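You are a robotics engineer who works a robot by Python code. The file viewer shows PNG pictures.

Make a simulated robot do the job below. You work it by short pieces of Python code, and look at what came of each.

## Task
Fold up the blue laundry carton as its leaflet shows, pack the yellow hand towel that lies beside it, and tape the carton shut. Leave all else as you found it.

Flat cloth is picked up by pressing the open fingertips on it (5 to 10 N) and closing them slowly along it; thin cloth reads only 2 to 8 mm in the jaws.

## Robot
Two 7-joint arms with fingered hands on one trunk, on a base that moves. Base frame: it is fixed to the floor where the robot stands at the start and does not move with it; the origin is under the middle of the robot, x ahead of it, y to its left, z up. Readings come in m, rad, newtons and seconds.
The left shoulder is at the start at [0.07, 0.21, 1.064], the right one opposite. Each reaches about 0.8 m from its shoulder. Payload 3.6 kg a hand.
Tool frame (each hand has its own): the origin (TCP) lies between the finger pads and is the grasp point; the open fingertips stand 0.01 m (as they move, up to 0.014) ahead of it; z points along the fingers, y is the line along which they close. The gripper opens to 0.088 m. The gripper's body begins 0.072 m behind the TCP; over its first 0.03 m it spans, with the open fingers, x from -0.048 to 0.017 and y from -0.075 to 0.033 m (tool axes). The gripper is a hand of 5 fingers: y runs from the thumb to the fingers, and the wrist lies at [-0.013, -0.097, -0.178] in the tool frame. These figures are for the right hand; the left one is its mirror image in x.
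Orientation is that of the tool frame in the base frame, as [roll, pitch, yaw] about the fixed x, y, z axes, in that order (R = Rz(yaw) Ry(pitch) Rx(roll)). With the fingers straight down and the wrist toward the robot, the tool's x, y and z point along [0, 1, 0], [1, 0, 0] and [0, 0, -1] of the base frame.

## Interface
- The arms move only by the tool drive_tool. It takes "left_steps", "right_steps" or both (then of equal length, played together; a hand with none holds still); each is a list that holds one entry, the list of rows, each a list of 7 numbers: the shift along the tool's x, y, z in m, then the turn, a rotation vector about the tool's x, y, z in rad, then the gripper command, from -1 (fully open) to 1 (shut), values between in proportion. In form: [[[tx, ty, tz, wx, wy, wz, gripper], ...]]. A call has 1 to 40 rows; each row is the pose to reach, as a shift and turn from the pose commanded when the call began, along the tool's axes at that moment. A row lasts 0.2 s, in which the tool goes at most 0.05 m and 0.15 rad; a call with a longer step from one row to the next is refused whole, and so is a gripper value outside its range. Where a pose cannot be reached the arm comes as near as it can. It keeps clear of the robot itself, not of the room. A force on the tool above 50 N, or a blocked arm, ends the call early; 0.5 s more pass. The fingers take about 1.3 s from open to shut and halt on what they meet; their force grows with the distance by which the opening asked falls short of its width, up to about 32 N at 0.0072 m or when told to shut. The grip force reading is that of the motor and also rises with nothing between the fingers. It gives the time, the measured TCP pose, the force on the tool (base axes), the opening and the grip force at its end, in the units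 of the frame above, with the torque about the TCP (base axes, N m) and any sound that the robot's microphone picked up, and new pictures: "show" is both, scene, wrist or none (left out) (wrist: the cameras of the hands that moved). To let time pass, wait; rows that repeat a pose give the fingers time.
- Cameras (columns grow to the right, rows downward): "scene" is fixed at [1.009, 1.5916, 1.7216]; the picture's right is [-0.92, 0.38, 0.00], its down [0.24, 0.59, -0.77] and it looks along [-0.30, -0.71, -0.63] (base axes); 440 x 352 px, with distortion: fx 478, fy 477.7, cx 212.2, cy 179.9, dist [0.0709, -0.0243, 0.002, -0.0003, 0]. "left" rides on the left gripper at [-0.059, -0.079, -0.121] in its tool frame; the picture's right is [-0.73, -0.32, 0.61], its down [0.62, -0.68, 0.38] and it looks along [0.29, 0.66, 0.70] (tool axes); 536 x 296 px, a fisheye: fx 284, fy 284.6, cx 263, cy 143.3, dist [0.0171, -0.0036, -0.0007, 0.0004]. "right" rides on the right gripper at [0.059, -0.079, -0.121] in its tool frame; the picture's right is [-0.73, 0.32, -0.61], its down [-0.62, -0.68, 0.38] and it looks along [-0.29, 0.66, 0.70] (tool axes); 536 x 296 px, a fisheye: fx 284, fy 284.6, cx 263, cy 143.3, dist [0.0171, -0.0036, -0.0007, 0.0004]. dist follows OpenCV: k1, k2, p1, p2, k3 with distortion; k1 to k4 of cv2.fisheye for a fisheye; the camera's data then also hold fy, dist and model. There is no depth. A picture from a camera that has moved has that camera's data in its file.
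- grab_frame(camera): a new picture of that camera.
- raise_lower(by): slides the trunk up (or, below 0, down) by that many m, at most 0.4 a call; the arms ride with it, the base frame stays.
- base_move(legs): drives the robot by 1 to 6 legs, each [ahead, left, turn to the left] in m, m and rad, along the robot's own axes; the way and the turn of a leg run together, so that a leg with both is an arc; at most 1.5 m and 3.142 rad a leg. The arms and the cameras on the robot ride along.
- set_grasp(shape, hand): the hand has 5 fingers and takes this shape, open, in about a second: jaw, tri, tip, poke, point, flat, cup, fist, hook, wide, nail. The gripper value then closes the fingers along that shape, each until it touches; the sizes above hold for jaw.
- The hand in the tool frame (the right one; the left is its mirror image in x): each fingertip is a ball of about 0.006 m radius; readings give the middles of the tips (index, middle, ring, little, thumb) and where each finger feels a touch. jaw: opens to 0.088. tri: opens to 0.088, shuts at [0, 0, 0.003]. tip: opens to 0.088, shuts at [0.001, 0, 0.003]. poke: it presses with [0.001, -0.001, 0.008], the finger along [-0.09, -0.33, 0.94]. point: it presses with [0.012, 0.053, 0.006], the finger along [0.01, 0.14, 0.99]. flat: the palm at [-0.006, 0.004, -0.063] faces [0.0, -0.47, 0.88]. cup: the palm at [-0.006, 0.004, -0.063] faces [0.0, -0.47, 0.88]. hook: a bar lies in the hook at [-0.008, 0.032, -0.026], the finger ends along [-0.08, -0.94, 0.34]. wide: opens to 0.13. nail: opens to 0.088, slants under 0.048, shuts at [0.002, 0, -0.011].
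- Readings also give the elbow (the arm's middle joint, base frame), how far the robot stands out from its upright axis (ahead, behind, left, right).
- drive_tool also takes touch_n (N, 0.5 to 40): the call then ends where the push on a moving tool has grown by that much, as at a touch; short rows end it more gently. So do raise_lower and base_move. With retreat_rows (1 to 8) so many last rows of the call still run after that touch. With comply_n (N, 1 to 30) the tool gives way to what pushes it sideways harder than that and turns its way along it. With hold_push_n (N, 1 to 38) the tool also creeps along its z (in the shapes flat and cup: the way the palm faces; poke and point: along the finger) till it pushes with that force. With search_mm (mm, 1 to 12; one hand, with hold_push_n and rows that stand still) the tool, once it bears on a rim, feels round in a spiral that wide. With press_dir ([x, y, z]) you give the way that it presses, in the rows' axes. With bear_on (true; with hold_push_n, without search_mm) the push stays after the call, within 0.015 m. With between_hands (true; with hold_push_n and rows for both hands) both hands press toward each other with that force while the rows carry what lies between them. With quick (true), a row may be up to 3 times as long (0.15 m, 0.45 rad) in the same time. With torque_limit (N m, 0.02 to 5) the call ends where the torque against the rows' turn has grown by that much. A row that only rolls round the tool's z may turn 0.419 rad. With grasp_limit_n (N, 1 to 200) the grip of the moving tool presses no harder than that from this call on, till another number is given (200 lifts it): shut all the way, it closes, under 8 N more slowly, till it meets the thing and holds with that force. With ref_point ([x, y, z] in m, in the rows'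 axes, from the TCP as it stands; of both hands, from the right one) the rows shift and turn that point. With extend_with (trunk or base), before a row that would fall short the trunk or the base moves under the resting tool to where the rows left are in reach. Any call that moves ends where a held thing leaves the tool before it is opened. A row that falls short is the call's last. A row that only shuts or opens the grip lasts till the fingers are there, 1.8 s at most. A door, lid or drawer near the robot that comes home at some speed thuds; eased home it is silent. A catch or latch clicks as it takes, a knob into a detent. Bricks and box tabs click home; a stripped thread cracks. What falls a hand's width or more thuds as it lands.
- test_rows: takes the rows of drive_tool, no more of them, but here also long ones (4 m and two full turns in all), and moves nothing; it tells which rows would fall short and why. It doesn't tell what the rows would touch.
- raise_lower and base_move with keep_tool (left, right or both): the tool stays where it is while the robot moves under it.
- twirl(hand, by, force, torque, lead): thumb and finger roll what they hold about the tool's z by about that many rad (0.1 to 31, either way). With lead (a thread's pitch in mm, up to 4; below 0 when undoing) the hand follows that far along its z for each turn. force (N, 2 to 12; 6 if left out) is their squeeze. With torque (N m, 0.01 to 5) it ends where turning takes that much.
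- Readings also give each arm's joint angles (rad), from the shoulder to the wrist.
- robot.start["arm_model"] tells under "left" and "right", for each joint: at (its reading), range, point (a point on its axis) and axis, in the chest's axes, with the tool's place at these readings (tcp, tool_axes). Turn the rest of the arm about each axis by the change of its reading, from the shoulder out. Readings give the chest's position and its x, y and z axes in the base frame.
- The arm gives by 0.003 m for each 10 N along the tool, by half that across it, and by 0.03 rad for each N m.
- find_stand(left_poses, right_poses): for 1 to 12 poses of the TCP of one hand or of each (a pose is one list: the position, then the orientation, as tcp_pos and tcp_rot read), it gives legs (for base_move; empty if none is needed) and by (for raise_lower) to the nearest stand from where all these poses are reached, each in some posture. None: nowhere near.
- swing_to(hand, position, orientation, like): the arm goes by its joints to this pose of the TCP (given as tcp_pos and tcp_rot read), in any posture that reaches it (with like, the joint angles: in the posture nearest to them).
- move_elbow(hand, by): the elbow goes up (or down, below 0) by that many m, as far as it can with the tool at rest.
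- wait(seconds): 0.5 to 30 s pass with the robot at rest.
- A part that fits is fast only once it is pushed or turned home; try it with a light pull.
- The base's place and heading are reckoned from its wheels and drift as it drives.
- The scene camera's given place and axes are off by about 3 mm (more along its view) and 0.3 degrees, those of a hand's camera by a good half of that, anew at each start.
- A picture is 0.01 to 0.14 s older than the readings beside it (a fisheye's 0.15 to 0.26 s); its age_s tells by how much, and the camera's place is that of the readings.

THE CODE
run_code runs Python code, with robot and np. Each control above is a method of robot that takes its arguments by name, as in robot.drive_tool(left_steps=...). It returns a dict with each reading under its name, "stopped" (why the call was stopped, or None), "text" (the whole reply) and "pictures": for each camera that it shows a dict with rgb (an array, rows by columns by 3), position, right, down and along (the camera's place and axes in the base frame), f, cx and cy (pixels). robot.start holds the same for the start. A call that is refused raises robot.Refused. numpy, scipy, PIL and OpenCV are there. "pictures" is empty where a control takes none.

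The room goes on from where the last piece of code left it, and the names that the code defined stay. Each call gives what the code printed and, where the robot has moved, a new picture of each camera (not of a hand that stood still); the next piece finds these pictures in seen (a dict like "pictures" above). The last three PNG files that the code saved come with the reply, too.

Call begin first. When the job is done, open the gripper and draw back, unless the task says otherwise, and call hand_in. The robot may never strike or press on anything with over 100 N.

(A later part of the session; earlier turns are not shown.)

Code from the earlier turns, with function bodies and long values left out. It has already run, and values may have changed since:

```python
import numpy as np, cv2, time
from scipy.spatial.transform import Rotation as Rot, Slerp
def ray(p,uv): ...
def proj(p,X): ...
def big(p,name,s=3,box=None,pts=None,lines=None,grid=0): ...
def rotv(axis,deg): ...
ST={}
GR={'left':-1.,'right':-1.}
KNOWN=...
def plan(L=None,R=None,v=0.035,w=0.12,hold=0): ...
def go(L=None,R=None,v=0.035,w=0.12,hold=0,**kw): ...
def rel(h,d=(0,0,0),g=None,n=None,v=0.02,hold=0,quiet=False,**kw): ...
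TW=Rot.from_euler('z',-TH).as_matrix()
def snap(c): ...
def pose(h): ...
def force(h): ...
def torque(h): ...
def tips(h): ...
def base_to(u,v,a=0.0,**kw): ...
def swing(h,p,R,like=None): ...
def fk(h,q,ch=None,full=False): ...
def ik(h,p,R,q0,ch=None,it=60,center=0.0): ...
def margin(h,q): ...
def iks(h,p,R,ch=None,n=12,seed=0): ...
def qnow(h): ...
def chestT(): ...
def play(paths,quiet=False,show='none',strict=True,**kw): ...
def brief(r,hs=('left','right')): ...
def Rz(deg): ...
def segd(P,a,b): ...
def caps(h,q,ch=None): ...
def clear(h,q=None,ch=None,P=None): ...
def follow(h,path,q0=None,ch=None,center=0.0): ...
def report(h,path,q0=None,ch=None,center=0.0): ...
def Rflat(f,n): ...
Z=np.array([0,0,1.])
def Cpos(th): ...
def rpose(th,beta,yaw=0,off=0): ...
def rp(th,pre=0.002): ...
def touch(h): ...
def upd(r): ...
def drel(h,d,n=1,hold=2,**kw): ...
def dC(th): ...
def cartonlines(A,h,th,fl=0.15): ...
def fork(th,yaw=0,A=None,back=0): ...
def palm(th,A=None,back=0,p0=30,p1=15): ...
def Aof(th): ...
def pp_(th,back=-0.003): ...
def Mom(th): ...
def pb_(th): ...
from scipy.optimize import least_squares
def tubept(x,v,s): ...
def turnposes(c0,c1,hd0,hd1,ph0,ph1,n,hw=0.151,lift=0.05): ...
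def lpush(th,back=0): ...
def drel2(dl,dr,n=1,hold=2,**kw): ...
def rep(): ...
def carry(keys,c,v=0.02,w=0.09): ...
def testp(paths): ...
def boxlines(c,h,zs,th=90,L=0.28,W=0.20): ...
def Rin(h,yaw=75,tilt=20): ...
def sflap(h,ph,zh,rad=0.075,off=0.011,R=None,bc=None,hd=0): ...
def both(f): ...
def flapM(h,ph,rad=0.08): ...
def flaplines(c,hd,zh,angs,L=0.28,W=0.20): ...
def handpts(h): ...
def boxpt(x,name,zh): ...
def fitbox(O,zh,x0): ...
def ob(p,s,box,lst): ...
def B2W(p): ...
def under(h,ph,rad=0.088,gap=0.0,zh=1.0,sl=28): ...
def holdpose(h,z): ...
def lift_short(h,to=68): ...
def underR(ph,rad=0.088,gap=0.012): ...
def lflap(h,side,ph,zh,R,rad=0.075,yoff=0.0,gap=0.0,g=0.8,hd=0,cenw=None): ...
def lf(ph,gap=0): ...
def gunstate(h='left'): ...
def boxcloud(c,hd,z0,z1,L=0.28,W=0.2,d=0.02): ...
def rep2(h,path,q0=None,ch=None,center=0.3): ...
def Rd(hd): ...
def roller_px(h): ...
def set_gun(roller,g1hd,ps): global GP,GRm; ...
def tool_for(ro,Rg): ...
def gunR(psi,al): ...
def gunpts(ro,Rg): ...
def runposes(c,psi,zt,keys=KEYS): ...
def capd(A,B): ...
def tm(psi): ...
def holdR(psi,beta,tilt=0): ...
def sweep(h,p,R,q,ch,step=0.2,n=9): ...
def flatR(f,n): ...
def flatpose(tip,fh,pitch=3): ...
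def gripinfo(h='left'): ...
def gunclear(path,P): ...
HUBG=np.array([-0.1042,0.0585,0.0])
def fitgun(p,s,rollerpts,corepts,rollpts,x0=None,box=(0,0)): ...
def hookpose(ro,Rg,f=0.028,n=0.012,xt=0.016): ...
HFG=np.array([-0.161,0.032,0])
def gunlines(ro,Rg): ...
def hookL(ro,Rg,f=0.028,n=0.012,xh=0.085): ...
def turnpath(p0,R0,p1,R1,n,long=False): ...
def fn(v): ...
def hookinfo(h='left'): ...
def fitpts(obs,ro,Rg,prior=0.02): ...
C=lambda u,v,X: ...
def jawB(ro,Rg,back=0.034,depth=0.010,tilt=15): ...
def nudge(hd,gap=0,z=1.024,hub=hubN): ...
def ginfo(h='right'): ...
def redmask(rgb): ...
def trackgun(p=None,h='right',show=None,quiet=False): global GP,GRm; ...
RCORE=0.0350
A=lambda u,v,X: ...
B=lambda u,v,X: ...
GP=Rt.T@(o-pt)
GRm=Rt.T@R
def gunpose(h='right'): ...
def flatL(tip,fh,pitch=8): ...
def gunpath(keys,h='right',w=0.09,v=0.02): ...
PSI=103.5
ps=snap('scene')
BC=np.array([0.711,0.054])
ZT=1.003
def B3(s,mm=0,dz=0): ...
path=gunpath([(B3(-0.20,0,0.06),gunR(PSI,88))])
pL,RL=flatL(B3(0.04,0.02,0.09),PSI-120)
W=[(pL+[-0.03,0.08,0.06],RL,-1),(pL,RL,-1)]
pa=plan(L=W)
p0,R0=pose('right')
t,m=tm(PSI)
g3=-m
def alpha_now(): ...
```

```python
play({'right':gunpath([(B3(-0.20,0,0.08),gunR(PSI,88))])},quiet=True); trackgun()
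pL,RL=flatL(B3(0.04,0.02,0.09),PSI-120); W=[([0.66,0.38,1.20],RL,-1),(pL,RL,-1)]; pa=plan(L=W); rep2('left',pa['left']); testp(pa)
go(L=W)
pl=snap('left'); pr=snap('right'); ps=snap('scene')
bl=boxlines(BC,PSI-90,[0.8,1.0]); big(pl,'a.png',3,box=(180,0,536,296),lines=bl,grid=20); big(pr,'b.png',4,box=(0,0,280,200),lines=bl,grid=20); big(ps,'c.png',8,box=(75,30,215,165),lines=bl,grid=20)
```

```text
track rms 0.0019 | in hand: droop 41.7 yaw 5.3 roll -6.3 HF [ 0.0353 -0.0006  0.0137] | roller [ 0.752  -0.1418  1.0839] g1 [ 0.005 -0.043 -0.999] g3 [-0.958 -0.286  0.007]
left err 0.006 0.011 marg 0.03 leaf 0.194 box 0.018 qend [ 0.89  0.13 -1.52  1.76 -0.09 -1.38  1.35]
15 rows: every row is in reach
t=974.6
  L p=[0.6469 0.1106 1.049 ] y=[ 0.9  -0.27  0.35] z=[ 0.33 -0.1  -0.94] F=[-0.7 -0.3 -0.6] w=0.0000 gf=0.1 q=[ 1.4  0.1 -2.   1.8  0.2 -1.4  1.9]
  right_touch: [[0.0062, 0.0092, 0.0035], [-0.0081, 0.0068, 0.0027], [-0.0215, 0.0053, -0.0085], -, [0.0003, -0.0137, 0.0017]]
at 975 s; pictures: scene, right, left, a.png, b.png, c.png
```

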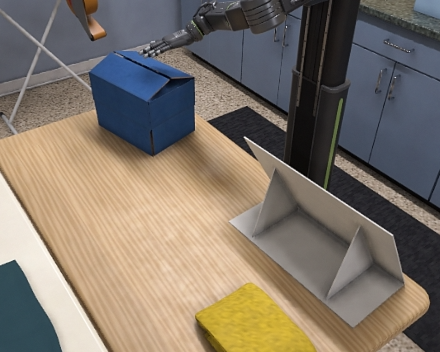

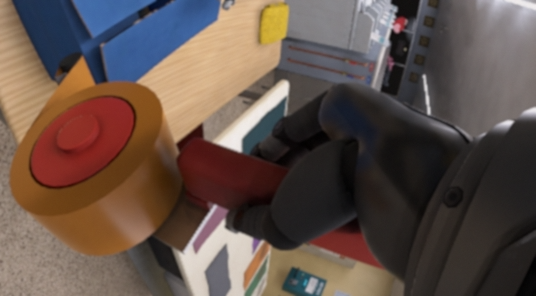

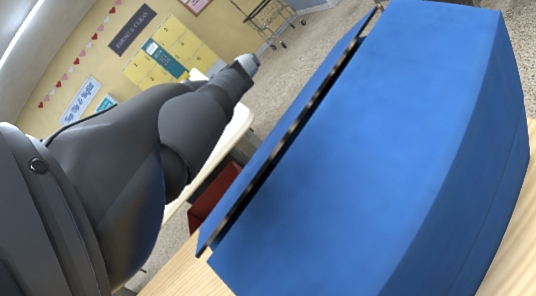

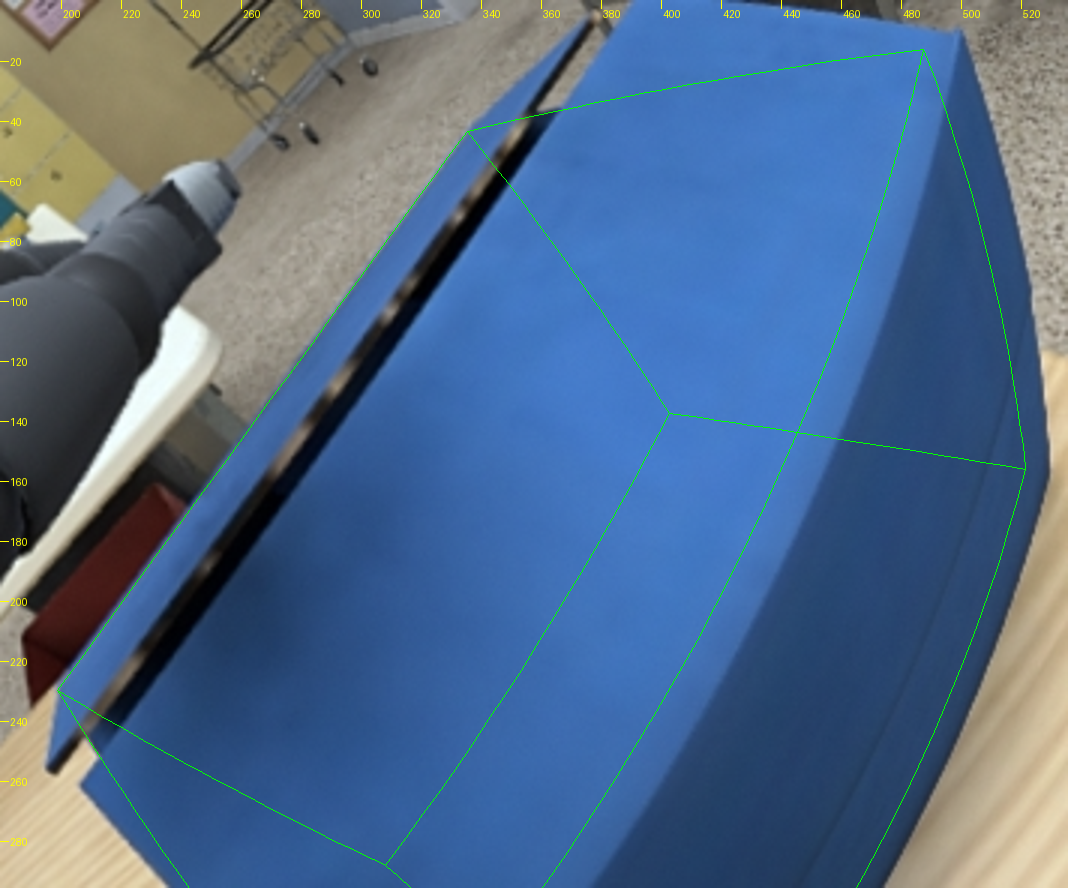

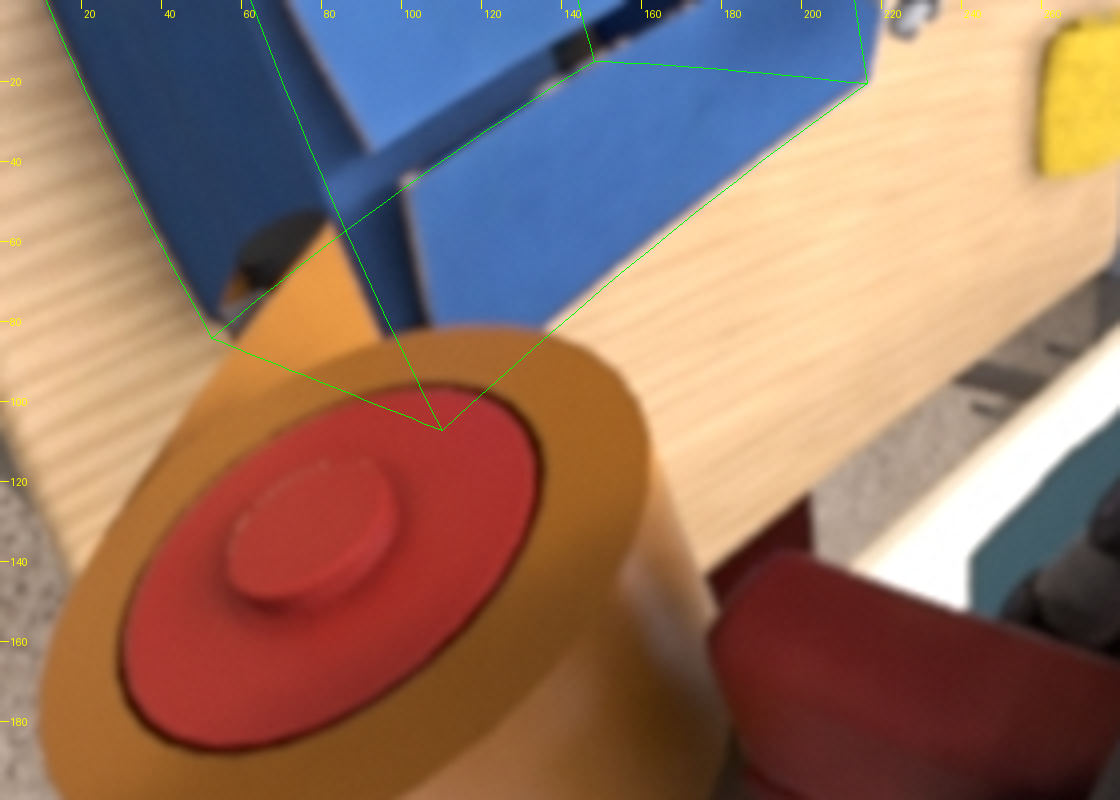

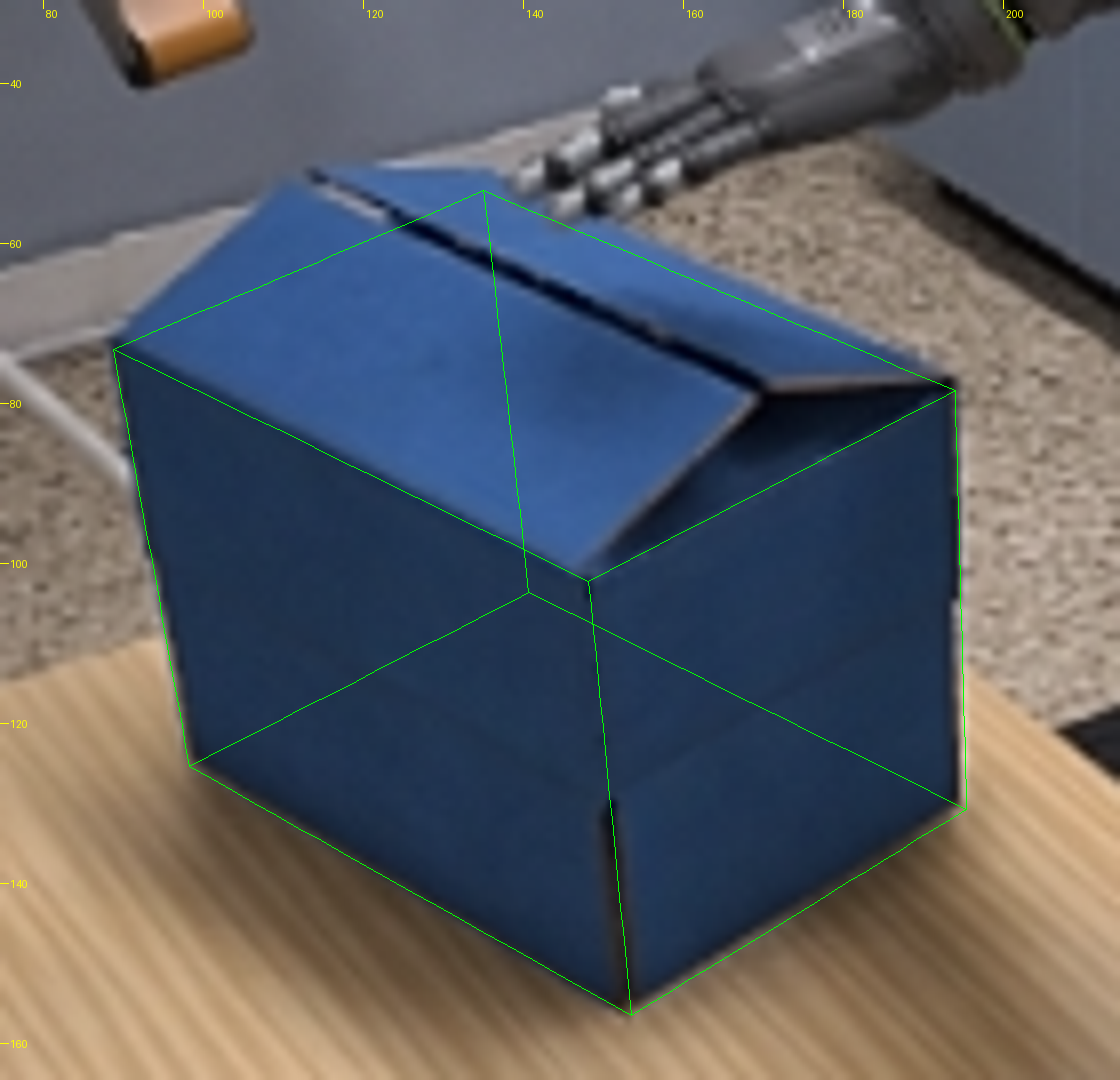

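```python
O=ob(pl,3,(180,0),[(962,32,'NRh'),(1050,470,'NRb'),(50,770,'FLt'),(80,786,'NLt'),(590,12,'FRt')])+ob(pr,4,(0,0),[(215,318,'FRb'),(866,80,'FLh'),(372,153,'NRt'),(402,180,'FRt')])
X=fitbox(O,1.004,[0.703,0.054,13.5,0,69,69,89,89]); print(X)
def trackgun(p=None,h='right',show=None,quiet=False):
    global GP,GRm
    p=snap(h) if p is None else p; ro,Rg=gunpose(h); M=cv2.morphologyEx(redmask(p['rgb']),cv2.MORPH_OPEN,np.ones((3,3),np.uint8))
    n,lab,st,cen=cv2.connectedComponentsWithStats(M); uv=proj(p,ro+Rg@(HUBG+[0,0,0.0255]))
    ic=min([i for i in range(1,n) if st[i,4]>1500],key=lambda i:np.linalg.norm(cen[i]-uv))
    C=max(cv2.findContours((lab==ic).astype(np.uint8),cv2.RETR_EXTERNAL,cv2.CHAIN_APPROX_NONE)[0],key=len)[:,0].astype(float)
    C=C[(C[:,0]>1)&(C[:,1]>1)&(C[:,1]<294)][::4]; dC_=ray(p,C); o0=p['position']; E=[]
    for c in range(207,250,2):
        col=M[95:200,c]; run=[i for i in range(len(col)-12) if col[i:i+12].all()]
        if run: E.append([c,95+run[0]-0.5])
    dE=ray(p,np.array(E)); piv=np.array([-0.2,0.032,0])
    def unpack(x):
        R=Rot.from_rotvec(x[3:]).as_matrix()@Rg; return ro+Rg@piv+x[:3]-R@piv,R
    def res(x):
        o,R=unpack(x); c=o+R@(HUBG+[0,0,0.0255])
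        X=o0+dC_*(((c-o0)@R[:,2])/(dC_@R[:,2]))[:,None]; r1=np.linalg.norm(X-c,axis=1)-RCORE
        a=o+R@[-0.17,0.026,0.0115]; nn=np.cross(dE,R[:,0]); nn/=np.linalg.norm(nn,axis=1)[:,None]; d=nn@(a-o0); sg_=np.sign(nn@(R[:,1]-R[:,2]))
        return np.r_[r1,1.5*(d*sg_-0.004),0.1*x[:3]]
    f=least_squares(res,np.zeros(6)); f=least_squares(res,f.x,loss='cauchy',f_scale=0.0006)
    o,R=unpack(f.x); pt,Rt=pose(h); rms=np.sqrt(np.mean(f.fun**2)); GP=Rt.T@(o-pt); GRm=Rt.T@R
    if not quiet:
        g1=GRm[:,0]; t,m=tm(PSI); d=o-B3(0)
        print('  trk %.4f hand: droop %.1f yaw %.1f roll %.1f HF %s | roller s %.4f m %.4f z %.4f alpha %.1f skew %.1f lean %.1f'%(rms,np.degrees(np.arctan2(g1[2],g1[0])),np.degrees(np.arcsin(g1[1])),np.degrees(np.arcsin(GRm[1,2])),(GP+GRm@HFG).round(3),d@t,d@m,d[2],np.degrees(np.arctan2(-R[2,0],-R[:,0]@t)),np.degrees(np.arcsin(R[:,2]@t)),np.degrees(np.arcsin(R[2,2]))))
    if show: big(p,show,2,lines=gunlines(o,R))
    return o,R
trackgun(pr,show='a.png')
p,R=pose('left'); ch=chestT()
for q in sweep('left',p,R,qnow('left'),ch,n=12): print(q.round(2),round(margin('left',q),2),fk('left',q,ch,True)[2][3].round(2))
```

```text
[ 0.7043  0.0519 12.3103  1.3139 73.0686 70.3635 89.     89.    ] res [2.4 0.1 3.  1.  3.2 3.4 2.  1.4 1. ]
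[ 0.7043  0.0519 12.3103  1.3139 73.0686 70.3635 89.     89.    ]
  trk 0.0003 hand: droop 42.5 yaw 7.8 roll -1.6 HF [0.036 0.001 0.014] | roller s -0.1933 m -0.0012 z 0.0819 alpha 90.0 skew 1.5 lean -0.7
[ 1.37  0.05 -1.98  1.78  0.21 -1.36  1.85] 0.06 [0.55 0.44 1.29]
[ 1.46  0.   -2.07  1.77  0.27 -1.33  1.97] 0.09 [0.55 0.42 1.32]
[ 1.56 -0.06 -2.17  1.77  0.33 -1.29  2.08] 0.12 [0.55 0.4  1.34]
[ 1.65 -0.13 -2.26  1.77  0.39 -1.25  2.2 ] 0.16 [0.55 0.39 1.37]
[ 1.74 -0.2  -2.34  1.77  0.44 -1.2   2.32] 0.2 [0.54 0.36 1.39]
[ 1.82 -0.29 -2.42  1.77  0.49 -1.15  2.43] 0.11 [0.53 0.34 1.41]
at 975 s; pictures: a.png
```

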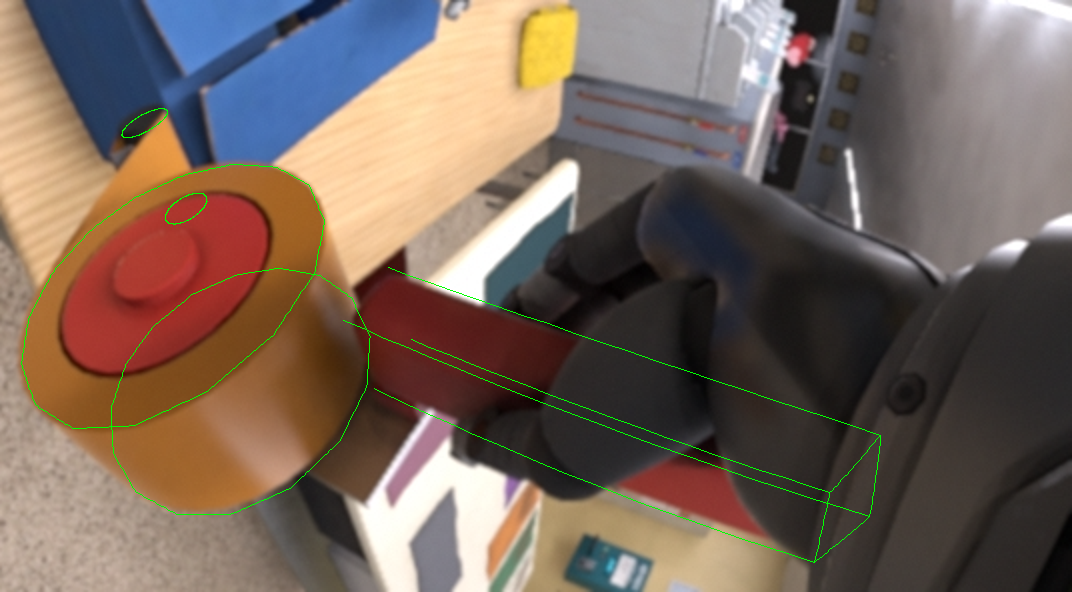

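```python
BC=np.array([0.7043,0.0519]); PSI=102.5; ZT=1.006; t,m=tm(PSI)
for fh in (-17,0,15):
  for dz in (0.10,0.007):
    pL,RL=flatL(B3(0.04,0.02,dz),fh)
    print(fh,dz,[(round(margin('left',q),2),q.round(1).tolist(),fk('left',q,None,True)[2][3].round(2).tolist()) for q in iks('left',pL,RL,None,n=8)[:3]])
```

```text
-17 0.1 [(0.18, [0.3, -0.1, -0.9, 1.8, -0.4, -1.2, 0.6], [0.34, 0.38, 1.08]), (0.03, [1.4, 0.1, -2.0, 1.8, 0.2, -1.4, 1.8], [0.55, 0.44, 1.29])]
-17 0.007 [(0.38, [0.3, -0.0, -1.0, 1.6, -0.5, -1.0, 0.9], [0.35, 0.42, 1.08])]
0 0.1 [(0.04, [0.2, -0.4, -0.9, 1.6, -0.8, -1.3, 0.8], [0.32, 0.32, 1.1]), (0.03, [1.7, -0.4, -2.3, 1.6, 0.8, -1.4, 2.4], [0.53, 0.31, 1.39])]
0 0.007 [(0.15, [0.2, -0.3, -1.0, 1.4, -0.8, -1.2, 1.1], [0.33, 0.34, 1.09]), (0.03, [1.4, -0.4, -2.3, 1.4, 0.5, -1.4, 2.3], [0.52, 0.32, 1.29])]
15 0.1 []
15 0.007 []
at 975 s; pictures: none, as the robot has not moved
```

```python
FH=-28
rel('left',(0,0.03,0.08),v=0.03,quiet=True)
pL,RL=flatL(B3(0.05,0.02,0.16),FH); q,e,a=ik('left',pL,RL,np.array([0.3,-0.1,-0.9,1.8,-0.4,-1.2,0.6]),None,60,0.5); print(q.round(2),e)
swing('left',pL,RL,like=q)
pL,RL=flatL(B3(0.04,0.022,0.05),FH); go(L=[(pL,RL,-1)],v=0.02); print(TW@np.array(ST['left_elbow']))
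print(np.array([[(x-B3(0))@t,(x-B3(0))@m,(x-B3(0))[2]] for x in tips('left')]))
```

```text
[ 0.67  0.17 -1.09  2.01  0.02 -1.37  0.77] 1.0248798309933096e-05
t=978.3
  L p=[0.6416 0.1333 1.12  ] y=[ 0.83 -0.44  0.35] z=[ 0.3  -0.17 -0.94] F=[-1.4  0.   0. ] w=0.0000 gf=0.0 q=[ 0.7  0.2 -1.1  2.   0.  -1.4  0.8]
  right_touch: [[0.0059, 0.0091, 0.004], [-0.0084, 0.0074, 0.0024], [-0.0218, 0.0046, -0.0075], -, [-0.0002, -0.0137, 0.0018]]
t=980.0
  L p=[0.6444 0.1246 1.0123] y=[ 0.83 -0.44  0.34] z=[ 0.31 -0.16 -0.94] F=[ 0.8 -0.4 -0.6] w=0.0000 gf=0.0 q=[ 0.6  0.2 -1.2  1.8 -0.2 -1.1  0.9]
  right_touch: [[0.0056, 0.0083, 0.0039], [-0.0076, 0.0073, 0.0029], [-0.0215, 0.005, -0.0081], -, [0.0002, -0.0135, 0.002]]
[0.3867 0.4804 1.1178]
[[ 0.0339  0.0023  0.049 ]
 [ 0.0399  0.0232  0.0525]
 [ 0.0606  0.0267  0.0497]
 [ 0.0873  0.0245  0.0562]
 [ 0.0369 -0.0408  0.0592]]
at 980 s; pictures: scene, left
```

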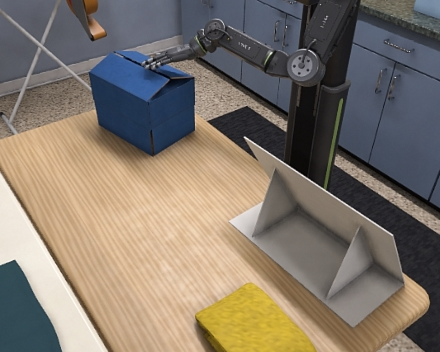

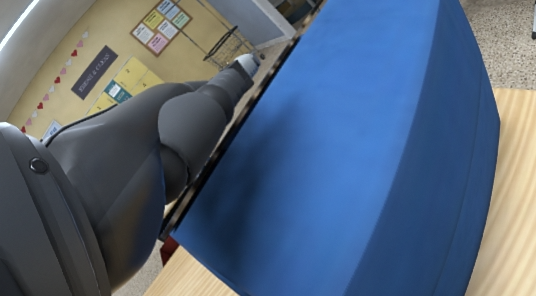

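```python
def sm(X): d=np.array(X)-B3(0); t,m=tm(PSI); return [round(float(d@t),4),round(float(d@m),4),round(float(d[2]),4)]
def Fb(h,mean=True):
    F=TW@np.array(ST[h+'_mean force']) if mean else force(h); t,m=tm(PSI); return np.array([F@t,F@m,F[2]]).round(1)
pL,RL=flatL(B3(0.04,0.022,0.014),FH); go(L=[(pL,RL,-1)],v=0.006,hold=3,quiet=True); print(Fb('left'),[sm(x) if x else None for x in touch('left')])
p,R=pose('left'); r=play({'left':[(p,R,-1)]*10},hold_push_n=10,press_dir=list(map(float,R.T@(-Z))),bear_on=True); print(Fb('left'),[sm(x) if x else None for x in touch('left')],[sm(x) for x in tips('left')])
ps=snap('scene'); pr=snap('right'); bl=boxlines(BC,PSI-90,[0.8,ZT]); big(ps,'b.png',8,box=(75,30,215,165)); big(pr,'a.png',4,box=(0,0,280,200),lines=bl+[(B3(-0.14),B3(0.14))])
```

```text
[ 0.7 -0.3  2.5] [[0.0279, 0.0038, 0.017], [0.036, 0.023, 0.012], None, None, None]
t=985.3
  L p=[0.6473 0.1215 0.9658] y=[ 0.83 -0.44  0.35] z=[ 0.31 -0.16 -0.94] F=[ 0.1 -0.1  4.8] w=0.0807 gf=0.0 q=[ 0.5  0.2 -1.2  1.6 -0.2 -0.9  1. ]
  left_mean force: [0.6, -0.31, 4.01]
  left_still pressing with: 10
  left_touch: [[-0.0104, 0.0772, -0.0189], [0.0083, 0.0854, -0.0092], -, -, -]
  right_mean force: [-0.02, -0.02, -4.17]
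  right_touch: [[0.0059, 0.009, 0.0042], [-0.0075, 0.0069, 0.0029], [-0.0207, 0.0046, -0.0081], -, [-0.0004, -0.0133, 0.0017]]
[-0.5  0.4  4. ] [[0.0293, 0.0021, 0.004], [0.036, 0.023, -0.002], None, None, None] [[0.0277, 0.0046, 0.0084], [0.0365, 0.024, 0.0021], [0.0567, 0.0308, 0.0065], [0.0835, 0.0265, 0.01], [0.0336, -0.0392, 0.013]]
at 985 s; pictures: scene, left, b.png, a.png
```

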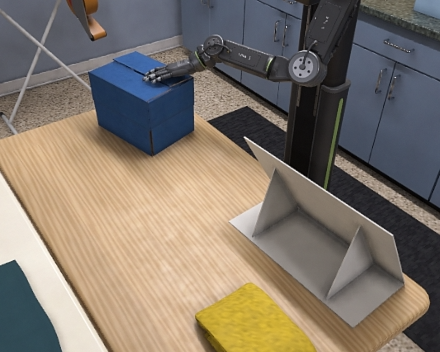

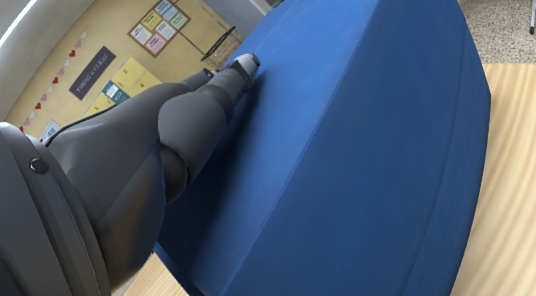

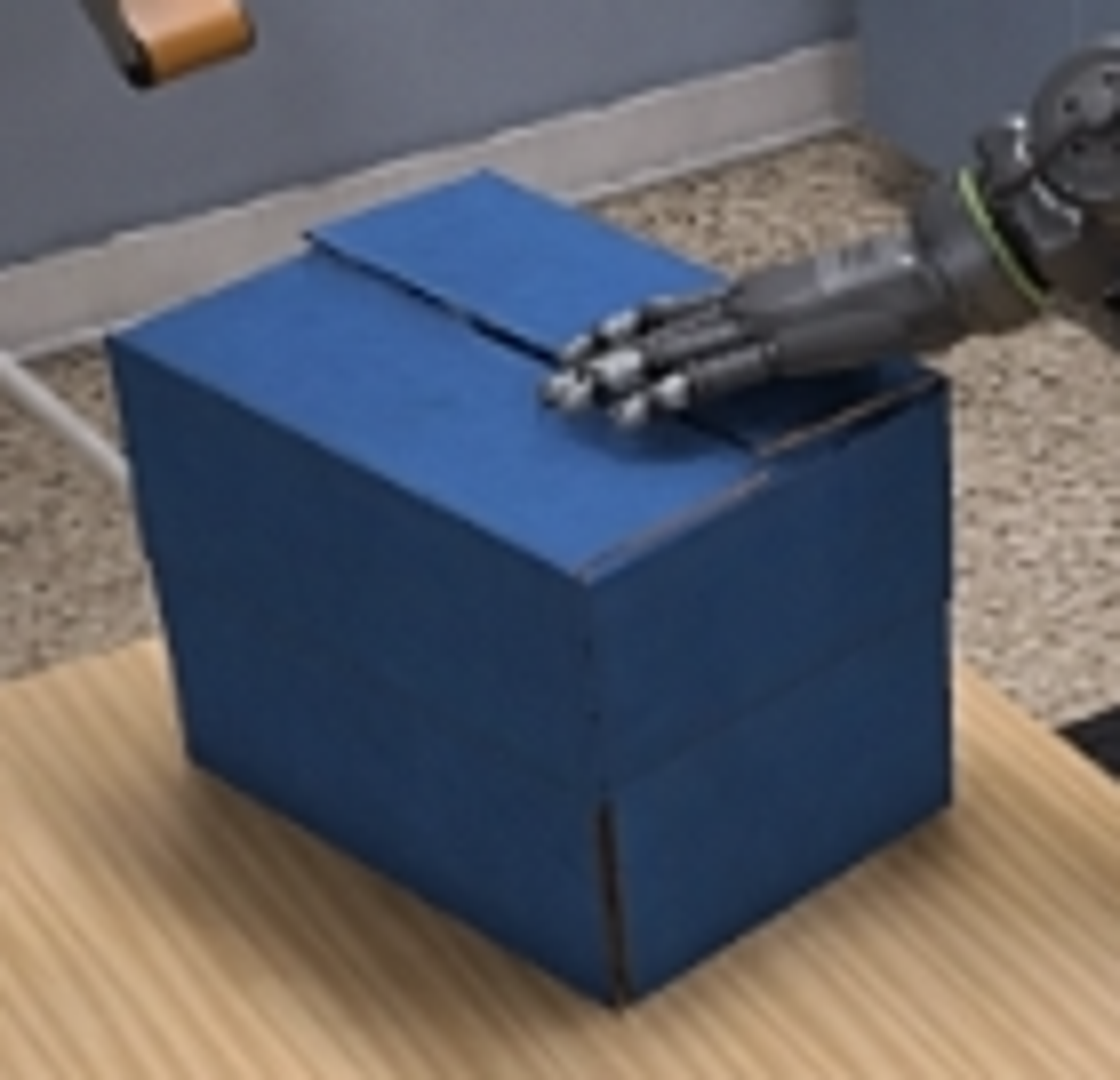

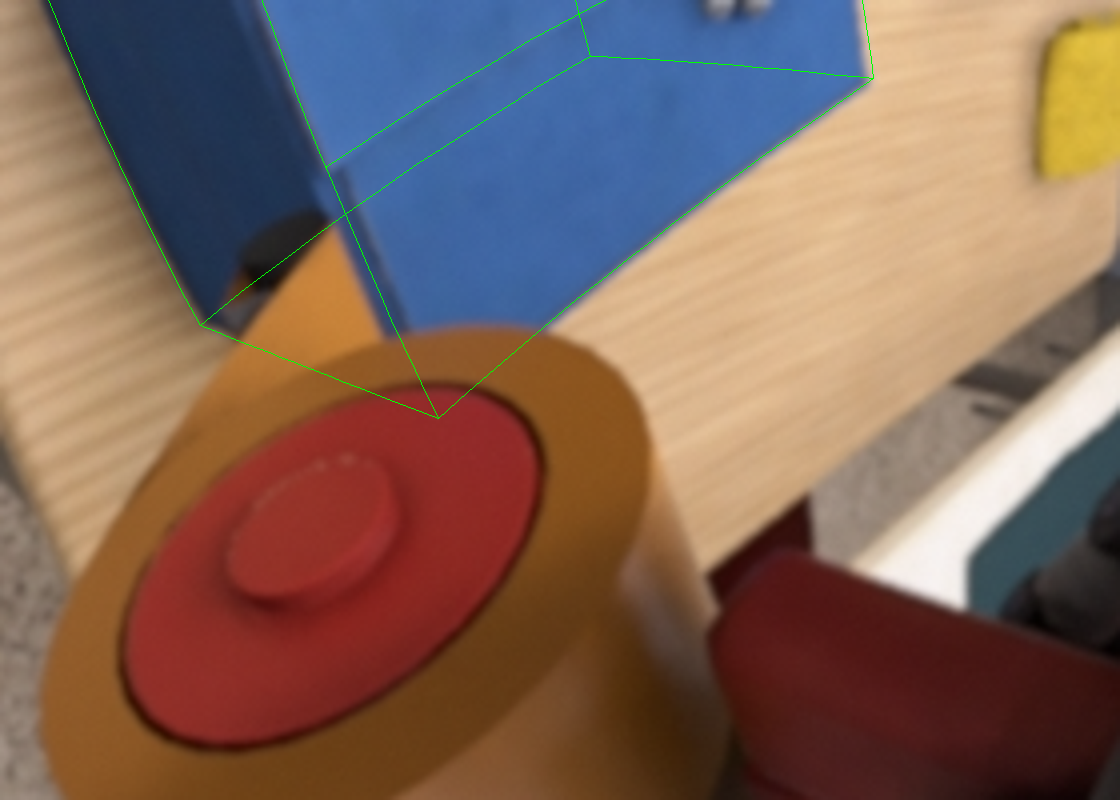

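```python
def bear(h,N,n=12,g=None):
    R=pose(h)[1]; g=GR[h] if g is None else g
    r=upd(robot.drive_tool(**{h+'_steps':[[[0,0,0,0,0,0,g]]*n]},hold_push_n=N,press_dir=list(map(float,R.T@(-Z))),bear_on=True,show='none'))
    print(r['stopped'],Fb(h),Fb(h,False),sm(pose(h)[0]),[sm(x) if x else None for x in touch(h)]); return r
bear('left',11,20); upd(robot.wait(seconds=0.6)); print(Fb('left'))
ps=snap('scene'); pr=snap('right'); big(ps,'b.png',8,box=(75,30,215,165)); big(pr,'a.png',4,box=(0,0,280,200),lines=bl+[(B3(-0.14),B3(0.14))])
```

```text
None [-0.2  0.6  8.9] [-0.8  0.7 13.5] [0.0798, -0.0401, -0.0476] [[0.0296, 0.0011, -0.001], [0.0369, 0.0232, -0.002], [0.0553, 0.0283, -0.002], None, None]
[-0.7  0.9 12.7]
at 991 s; pictures: scene, left, b.png, a.png
```

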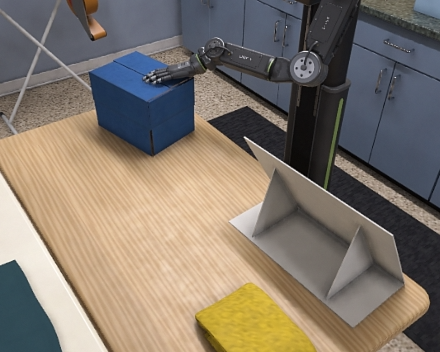

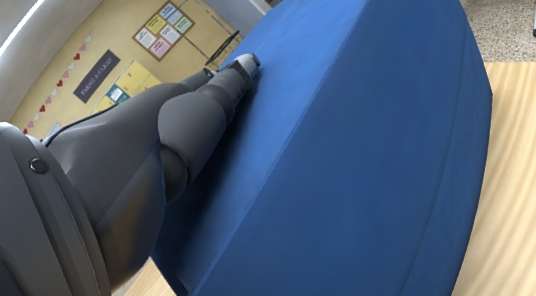

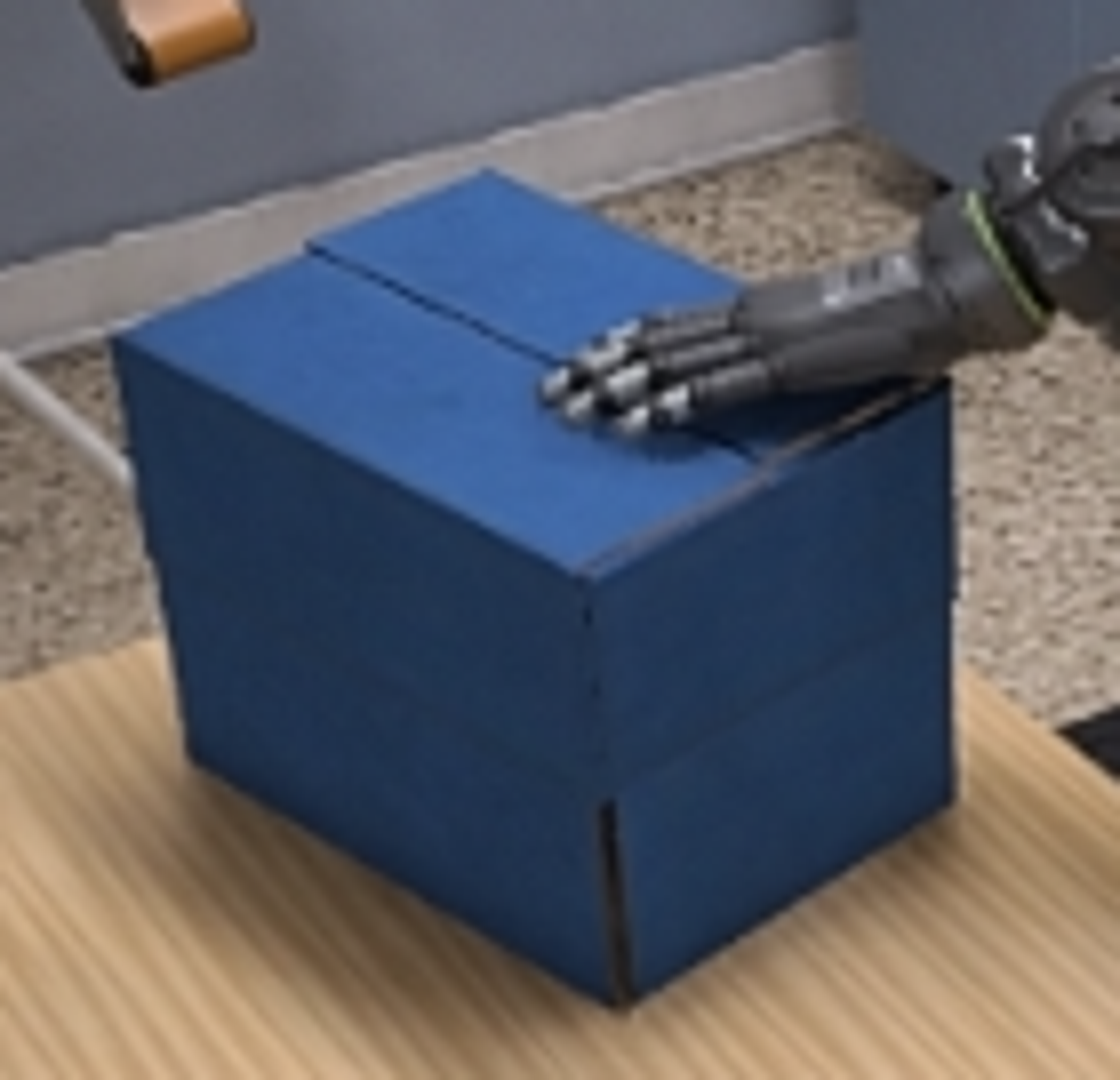

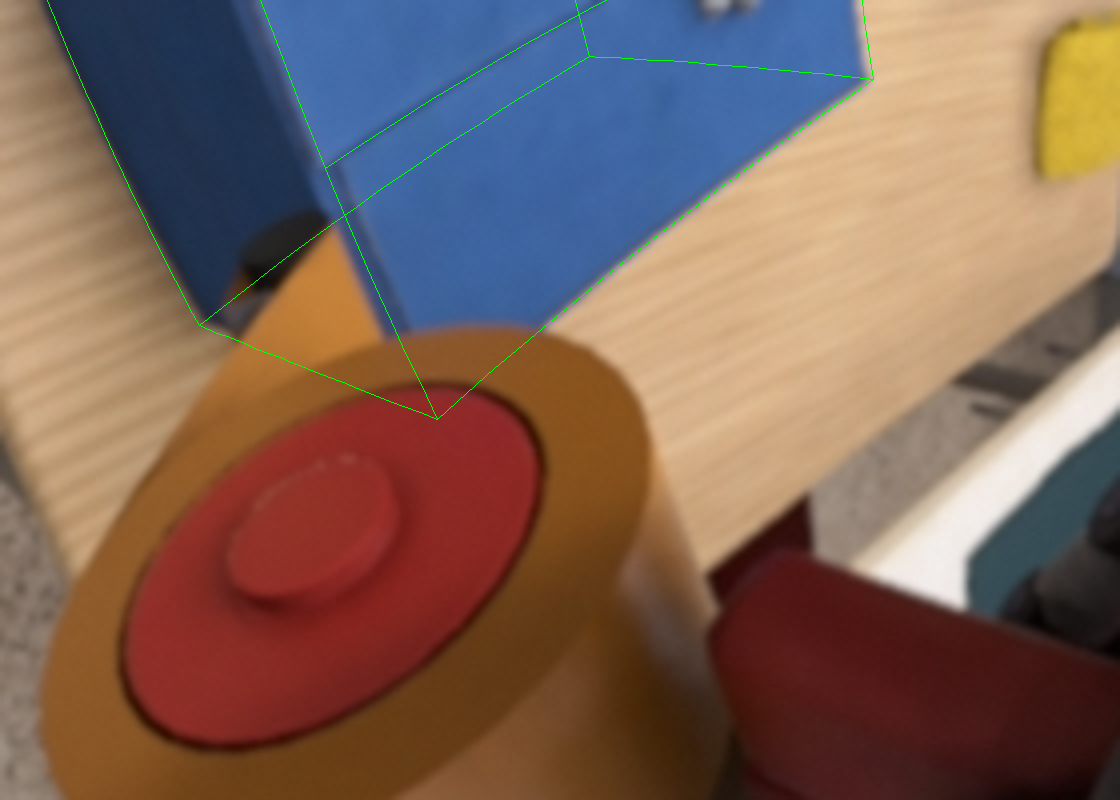

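```python
ZT=1.005
def gstep(keys,v=0.01,w=0.06,hold=3,show=None,**kw):
    ks=[(B3(s,mm,dz),gunR(PSI,al)) for s,mm,dz,al in keys]
    path=gunpath(ks,v=v,w=w); path+=[path[-1]]*hold
    r=play({'right':path},quiet=True,**kw)
    F=Fb('right',hold>1)+[0,0,4.0]; t,m=tm(PSI)
    ex=[l for l in r['text'].split('\n') if any(k in l for k in('sound','click','rip','thud','stopped','heard','microphone'))]
    print('t=%.0f F(t,m,z)'%r['t'],F.round(1),'M %.2f'%(torque('right')@-m),'w %.4f'%ST['right_width'],'L',Fb('left',hold>1),ex); return trackgun(show=show)
trackgun()
gstep([(-0.19,0,-0.02,95),(-0.175,0,-0.055,98)],v=0.015)
gstep([(-0.162,0,-0.055,98)],show='a.png');
pr=snap('right'); big(pr,'b.png',5,box=(0,0,200,160),lines=bl+[(B3(-0.14),B3(0.14)),(B3(-0.1425,-0.024,0),B3(-0.1425,-0.024,-0.06)),(B3(-0.1425,0.024,0),B3(-0.1425,0.024,-0.06))])
```

```text
trk 0.0003 hand: droop 42.5 yaw 7.9 roll -1.6 HF [0.035 0.002 0.015] | roller s -0.1921 m 0.0092 z 0.0793 alpha 90.1 skew 0.4 lean -0.8
t=994 F(t,m,z) [ 0.1  0.  -0.1] M -0.05 w 0.0108 L [-0.4  0.4 10.8] ['left_gripper_force: 0.0', 'right_gripper_force: 31.8']
  trk 0.0004 hand: droop 42.7 yaw 7.6 roll -1.5 HF [0.036 0.002 0.017] | roller s -0.1760 m 0.0024 z -0.0555 alpha 97.6 skew 0.1 lean -0.3
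t=996 F(t,m,z) [ 0.2 -0.1 -0.1] M -0.05 w 0.0108 L [-0.5  0.9 10.7] ['left_gripper_force: 0.0', 'right_gripper_force: 32.1']
  trk 0.0003 hand: droop 42.4 yaw 7.7 roll -0.5 HF [0.037 0.004 0.019] | roller s -0.1596 m -0.0001 z -0.0574 alpha 98.3 skew 1.0 lean 0.5
at 996 s; pictures: scene, right, a.png, b.png
```

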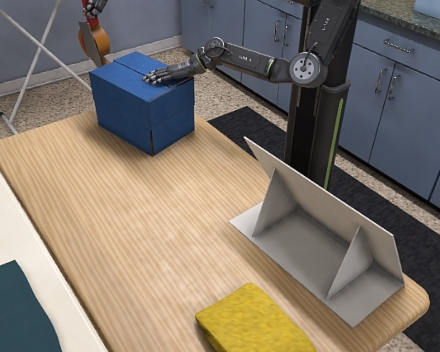

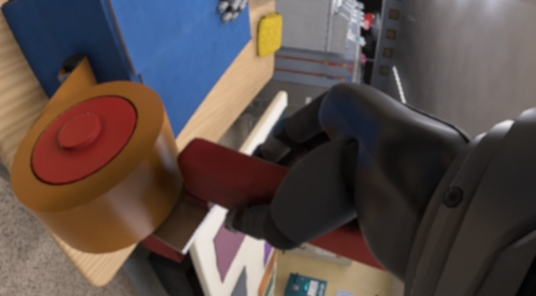

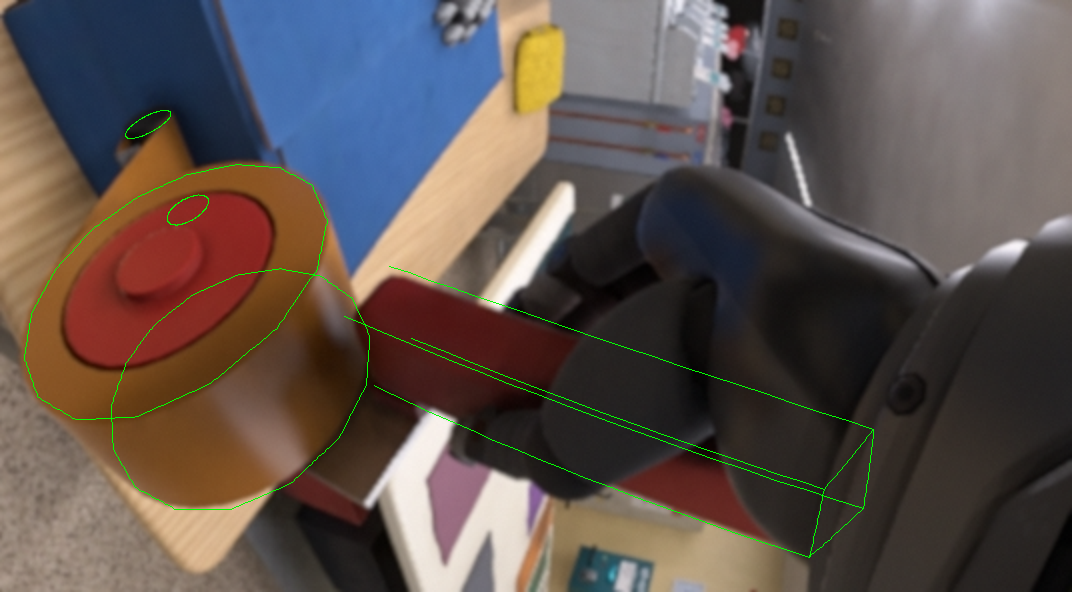

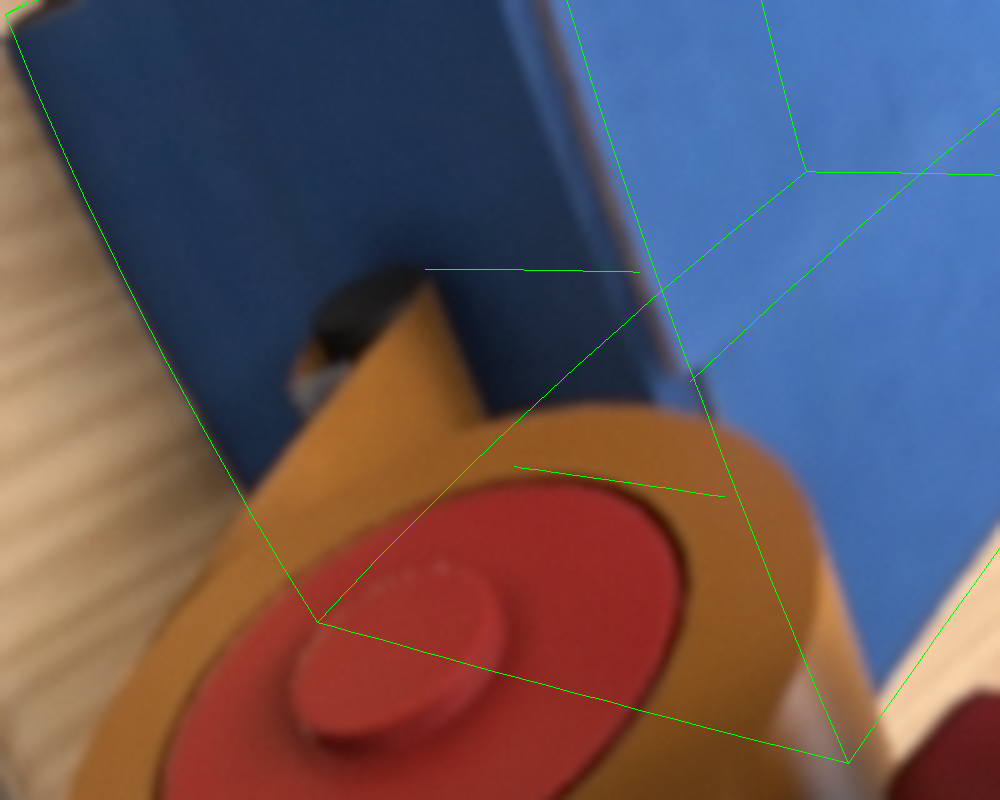

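```python
def gstep(keys,v=0.01,w=0.06,hold=3,show=None,**kw):
    ks=[(B3(s,mm,dz),gunR(PSI,al)) for s,mm,dz,al in keys]
    path=gunpath(ks,v=v,w=w); path+=[path[-1]]*hold
    r=play({'right':path},quiet=True,**kw); global RL_; RL_=r
    F=Fb('right',hold>1)+[0,0,4.0]; t,m=tm(PSI)
    ex=[l for l in r['text'].split('\n') if l.strip() and not any(l.startswith(k) for k in KNOWN) and not any(k in l for k in('allow a turn','mean force','_touch','still pressing'))]
    print('t=%.0f F(t,m,z)'%r['t'],F.round(1),'M %.2f'%(torque('right')@-m),'w %.4f'%ST['right_width'],'L',Fb('left',hold>1),ex); return trackgun(show=show)
for k in range(4):
    gstep([(-0.146,0,-0.056,100)],v=0.005,show='a.png')
    if Fb('right')[0]<-2.8: break
ginfo()
```

```text
t=997 F(t,m,z) [-1.4  0.7  0. ] M 0.20 w 0.0107 L [-0.4  0.7 11. ] []
  trk 0.0003 hand: droop 42.8 yaw 5.8 roll -2.6 HF [0.035 0.    0.016] | roller s -0.1570 m -0.0004 z -0.0555 alpha 97.7 skew -1.7 lean -0.5
t=999 F(t,m,z) [-1.4  0.3  0. ] M 0.21 w 0.0096 L [-0.1  0.7 10.6] []
  trk 0.0003 hand: droop 40.8 yaw 2.1 roll -7.6 HF [ 0.037 -0.003  0.014] | roller s -0.1589 m -0.0098 z -0.0606 alpha 96.3 skew -5.5 lean 1.2
t=1001 F(t,m,z) [-2.4  0.1 -0.3] M 0.37 w 0.0094 L [-0.3  0.7 11.4] []
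  trk 0.0003 hand: droop 38.7 yaw -1.6 roll -12.7 HF [ 0.04  -0.007  0.016] | roller s -0.1594 m -0.0116 z -0.0619 alpha 96.3 skew -5.4 lean 2.2
t=1003 F(t,m,z) [-4.   0.4 -0.2] M 0.71 w 0.0097 L [ 0.4  0.2 10.4] []
  trk 0.0003 hand: droop 37.7 yaw -4.3 roll -14.6 HF [ 0.039 -0.009  0.014] | roller s -0.1581 m -0.0078 z -0.0574 alpha 97.0 skew -2.0 lean 1.3
 w 0.0097 gf 31.6 F [ 0.9 -4.2 -3.6] M [-0.67 -0.28  0.03] 
  touch [[0.0061, 0.0055, 0.0029], [-0.0069, 0.0084, -0.002], [-0.0232, 0.01, -0.0131], None, [-0.0013, -0.0146, 0.0019]] 
  tips [[0.0057, 0.0087, 0.0026], [-0.0095, 0.0066, 0.002], [-0.0222, 0.0004, -0.0014], [-0.0362, 0.0325, -0.0095], [-0.0009, -0.0197, 0.0023]]
at 1003 s; pictures: scene, right, a.png
```

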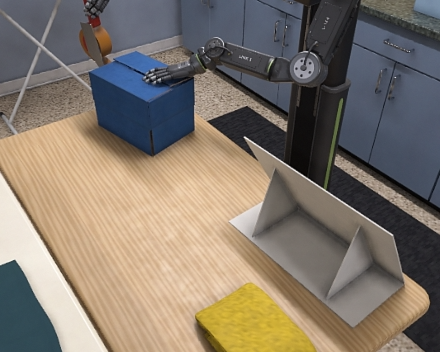

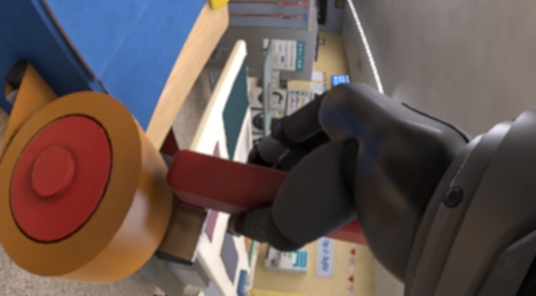

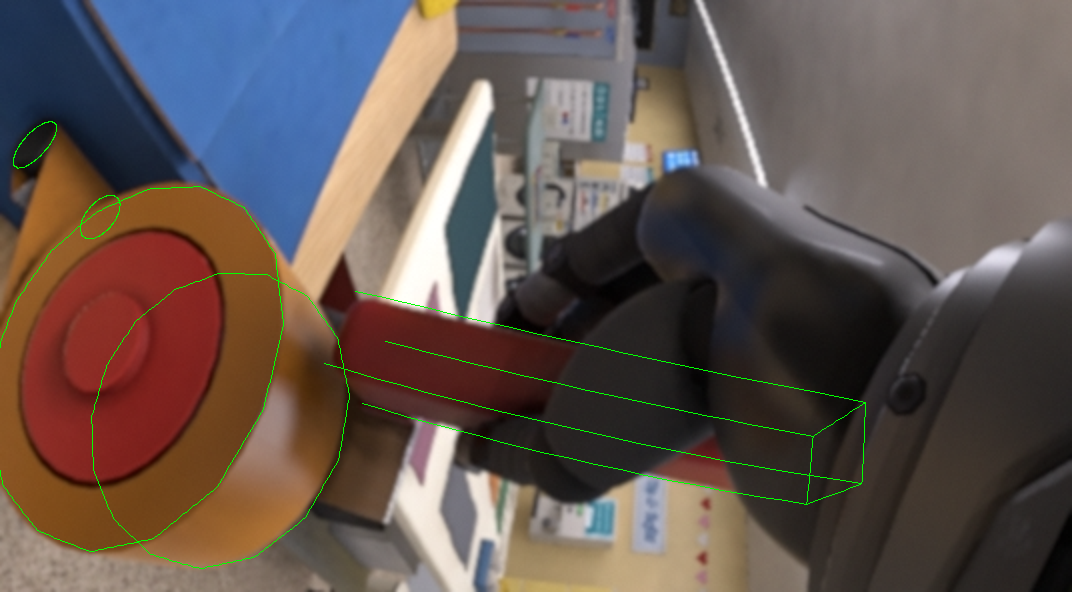

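```python
gstep([(-0.158,-0.005,-0.047,97)],v=0.004)
gstep([(-0.158,-0.003,-0.035,97)],v=0.004,show='a.png')
pr=snap('right'); big(pr,'b.png',6,box=(0,0,160,150))
```

```text
t=1005 F(t,m,z) [-3.9  0.2 -0.2] M 0.73 w 0.0097 L [-0.1  0.9 11.7] ['heard: rip']
  trk 0.0003 hand: droop 37.1 yaw -4.7 roll -15.6 HF [ 0.04  -0.009  0.013] | roller s -0.1568 m -0.0089 z -0.0482 alpha 96.8 skew -1.2 lean 0.7
t=1007 F(t,m,z) [-3.4  0.1 -0.3] M 0.67 w 0.0097 L [ 0.   0.8 10.6] []
  trk 0.0003 hand: droop 36.9 yaw -4.3 roll -15.2 HF [ 0.039 -0.009  0.014] | roller s -0.1591 m -0.0027 z -0.0346 alpha 97.4 skew 0.3 lean 0.0
at 1007 s; pictures: scene, right, left, a.png, b.png
```

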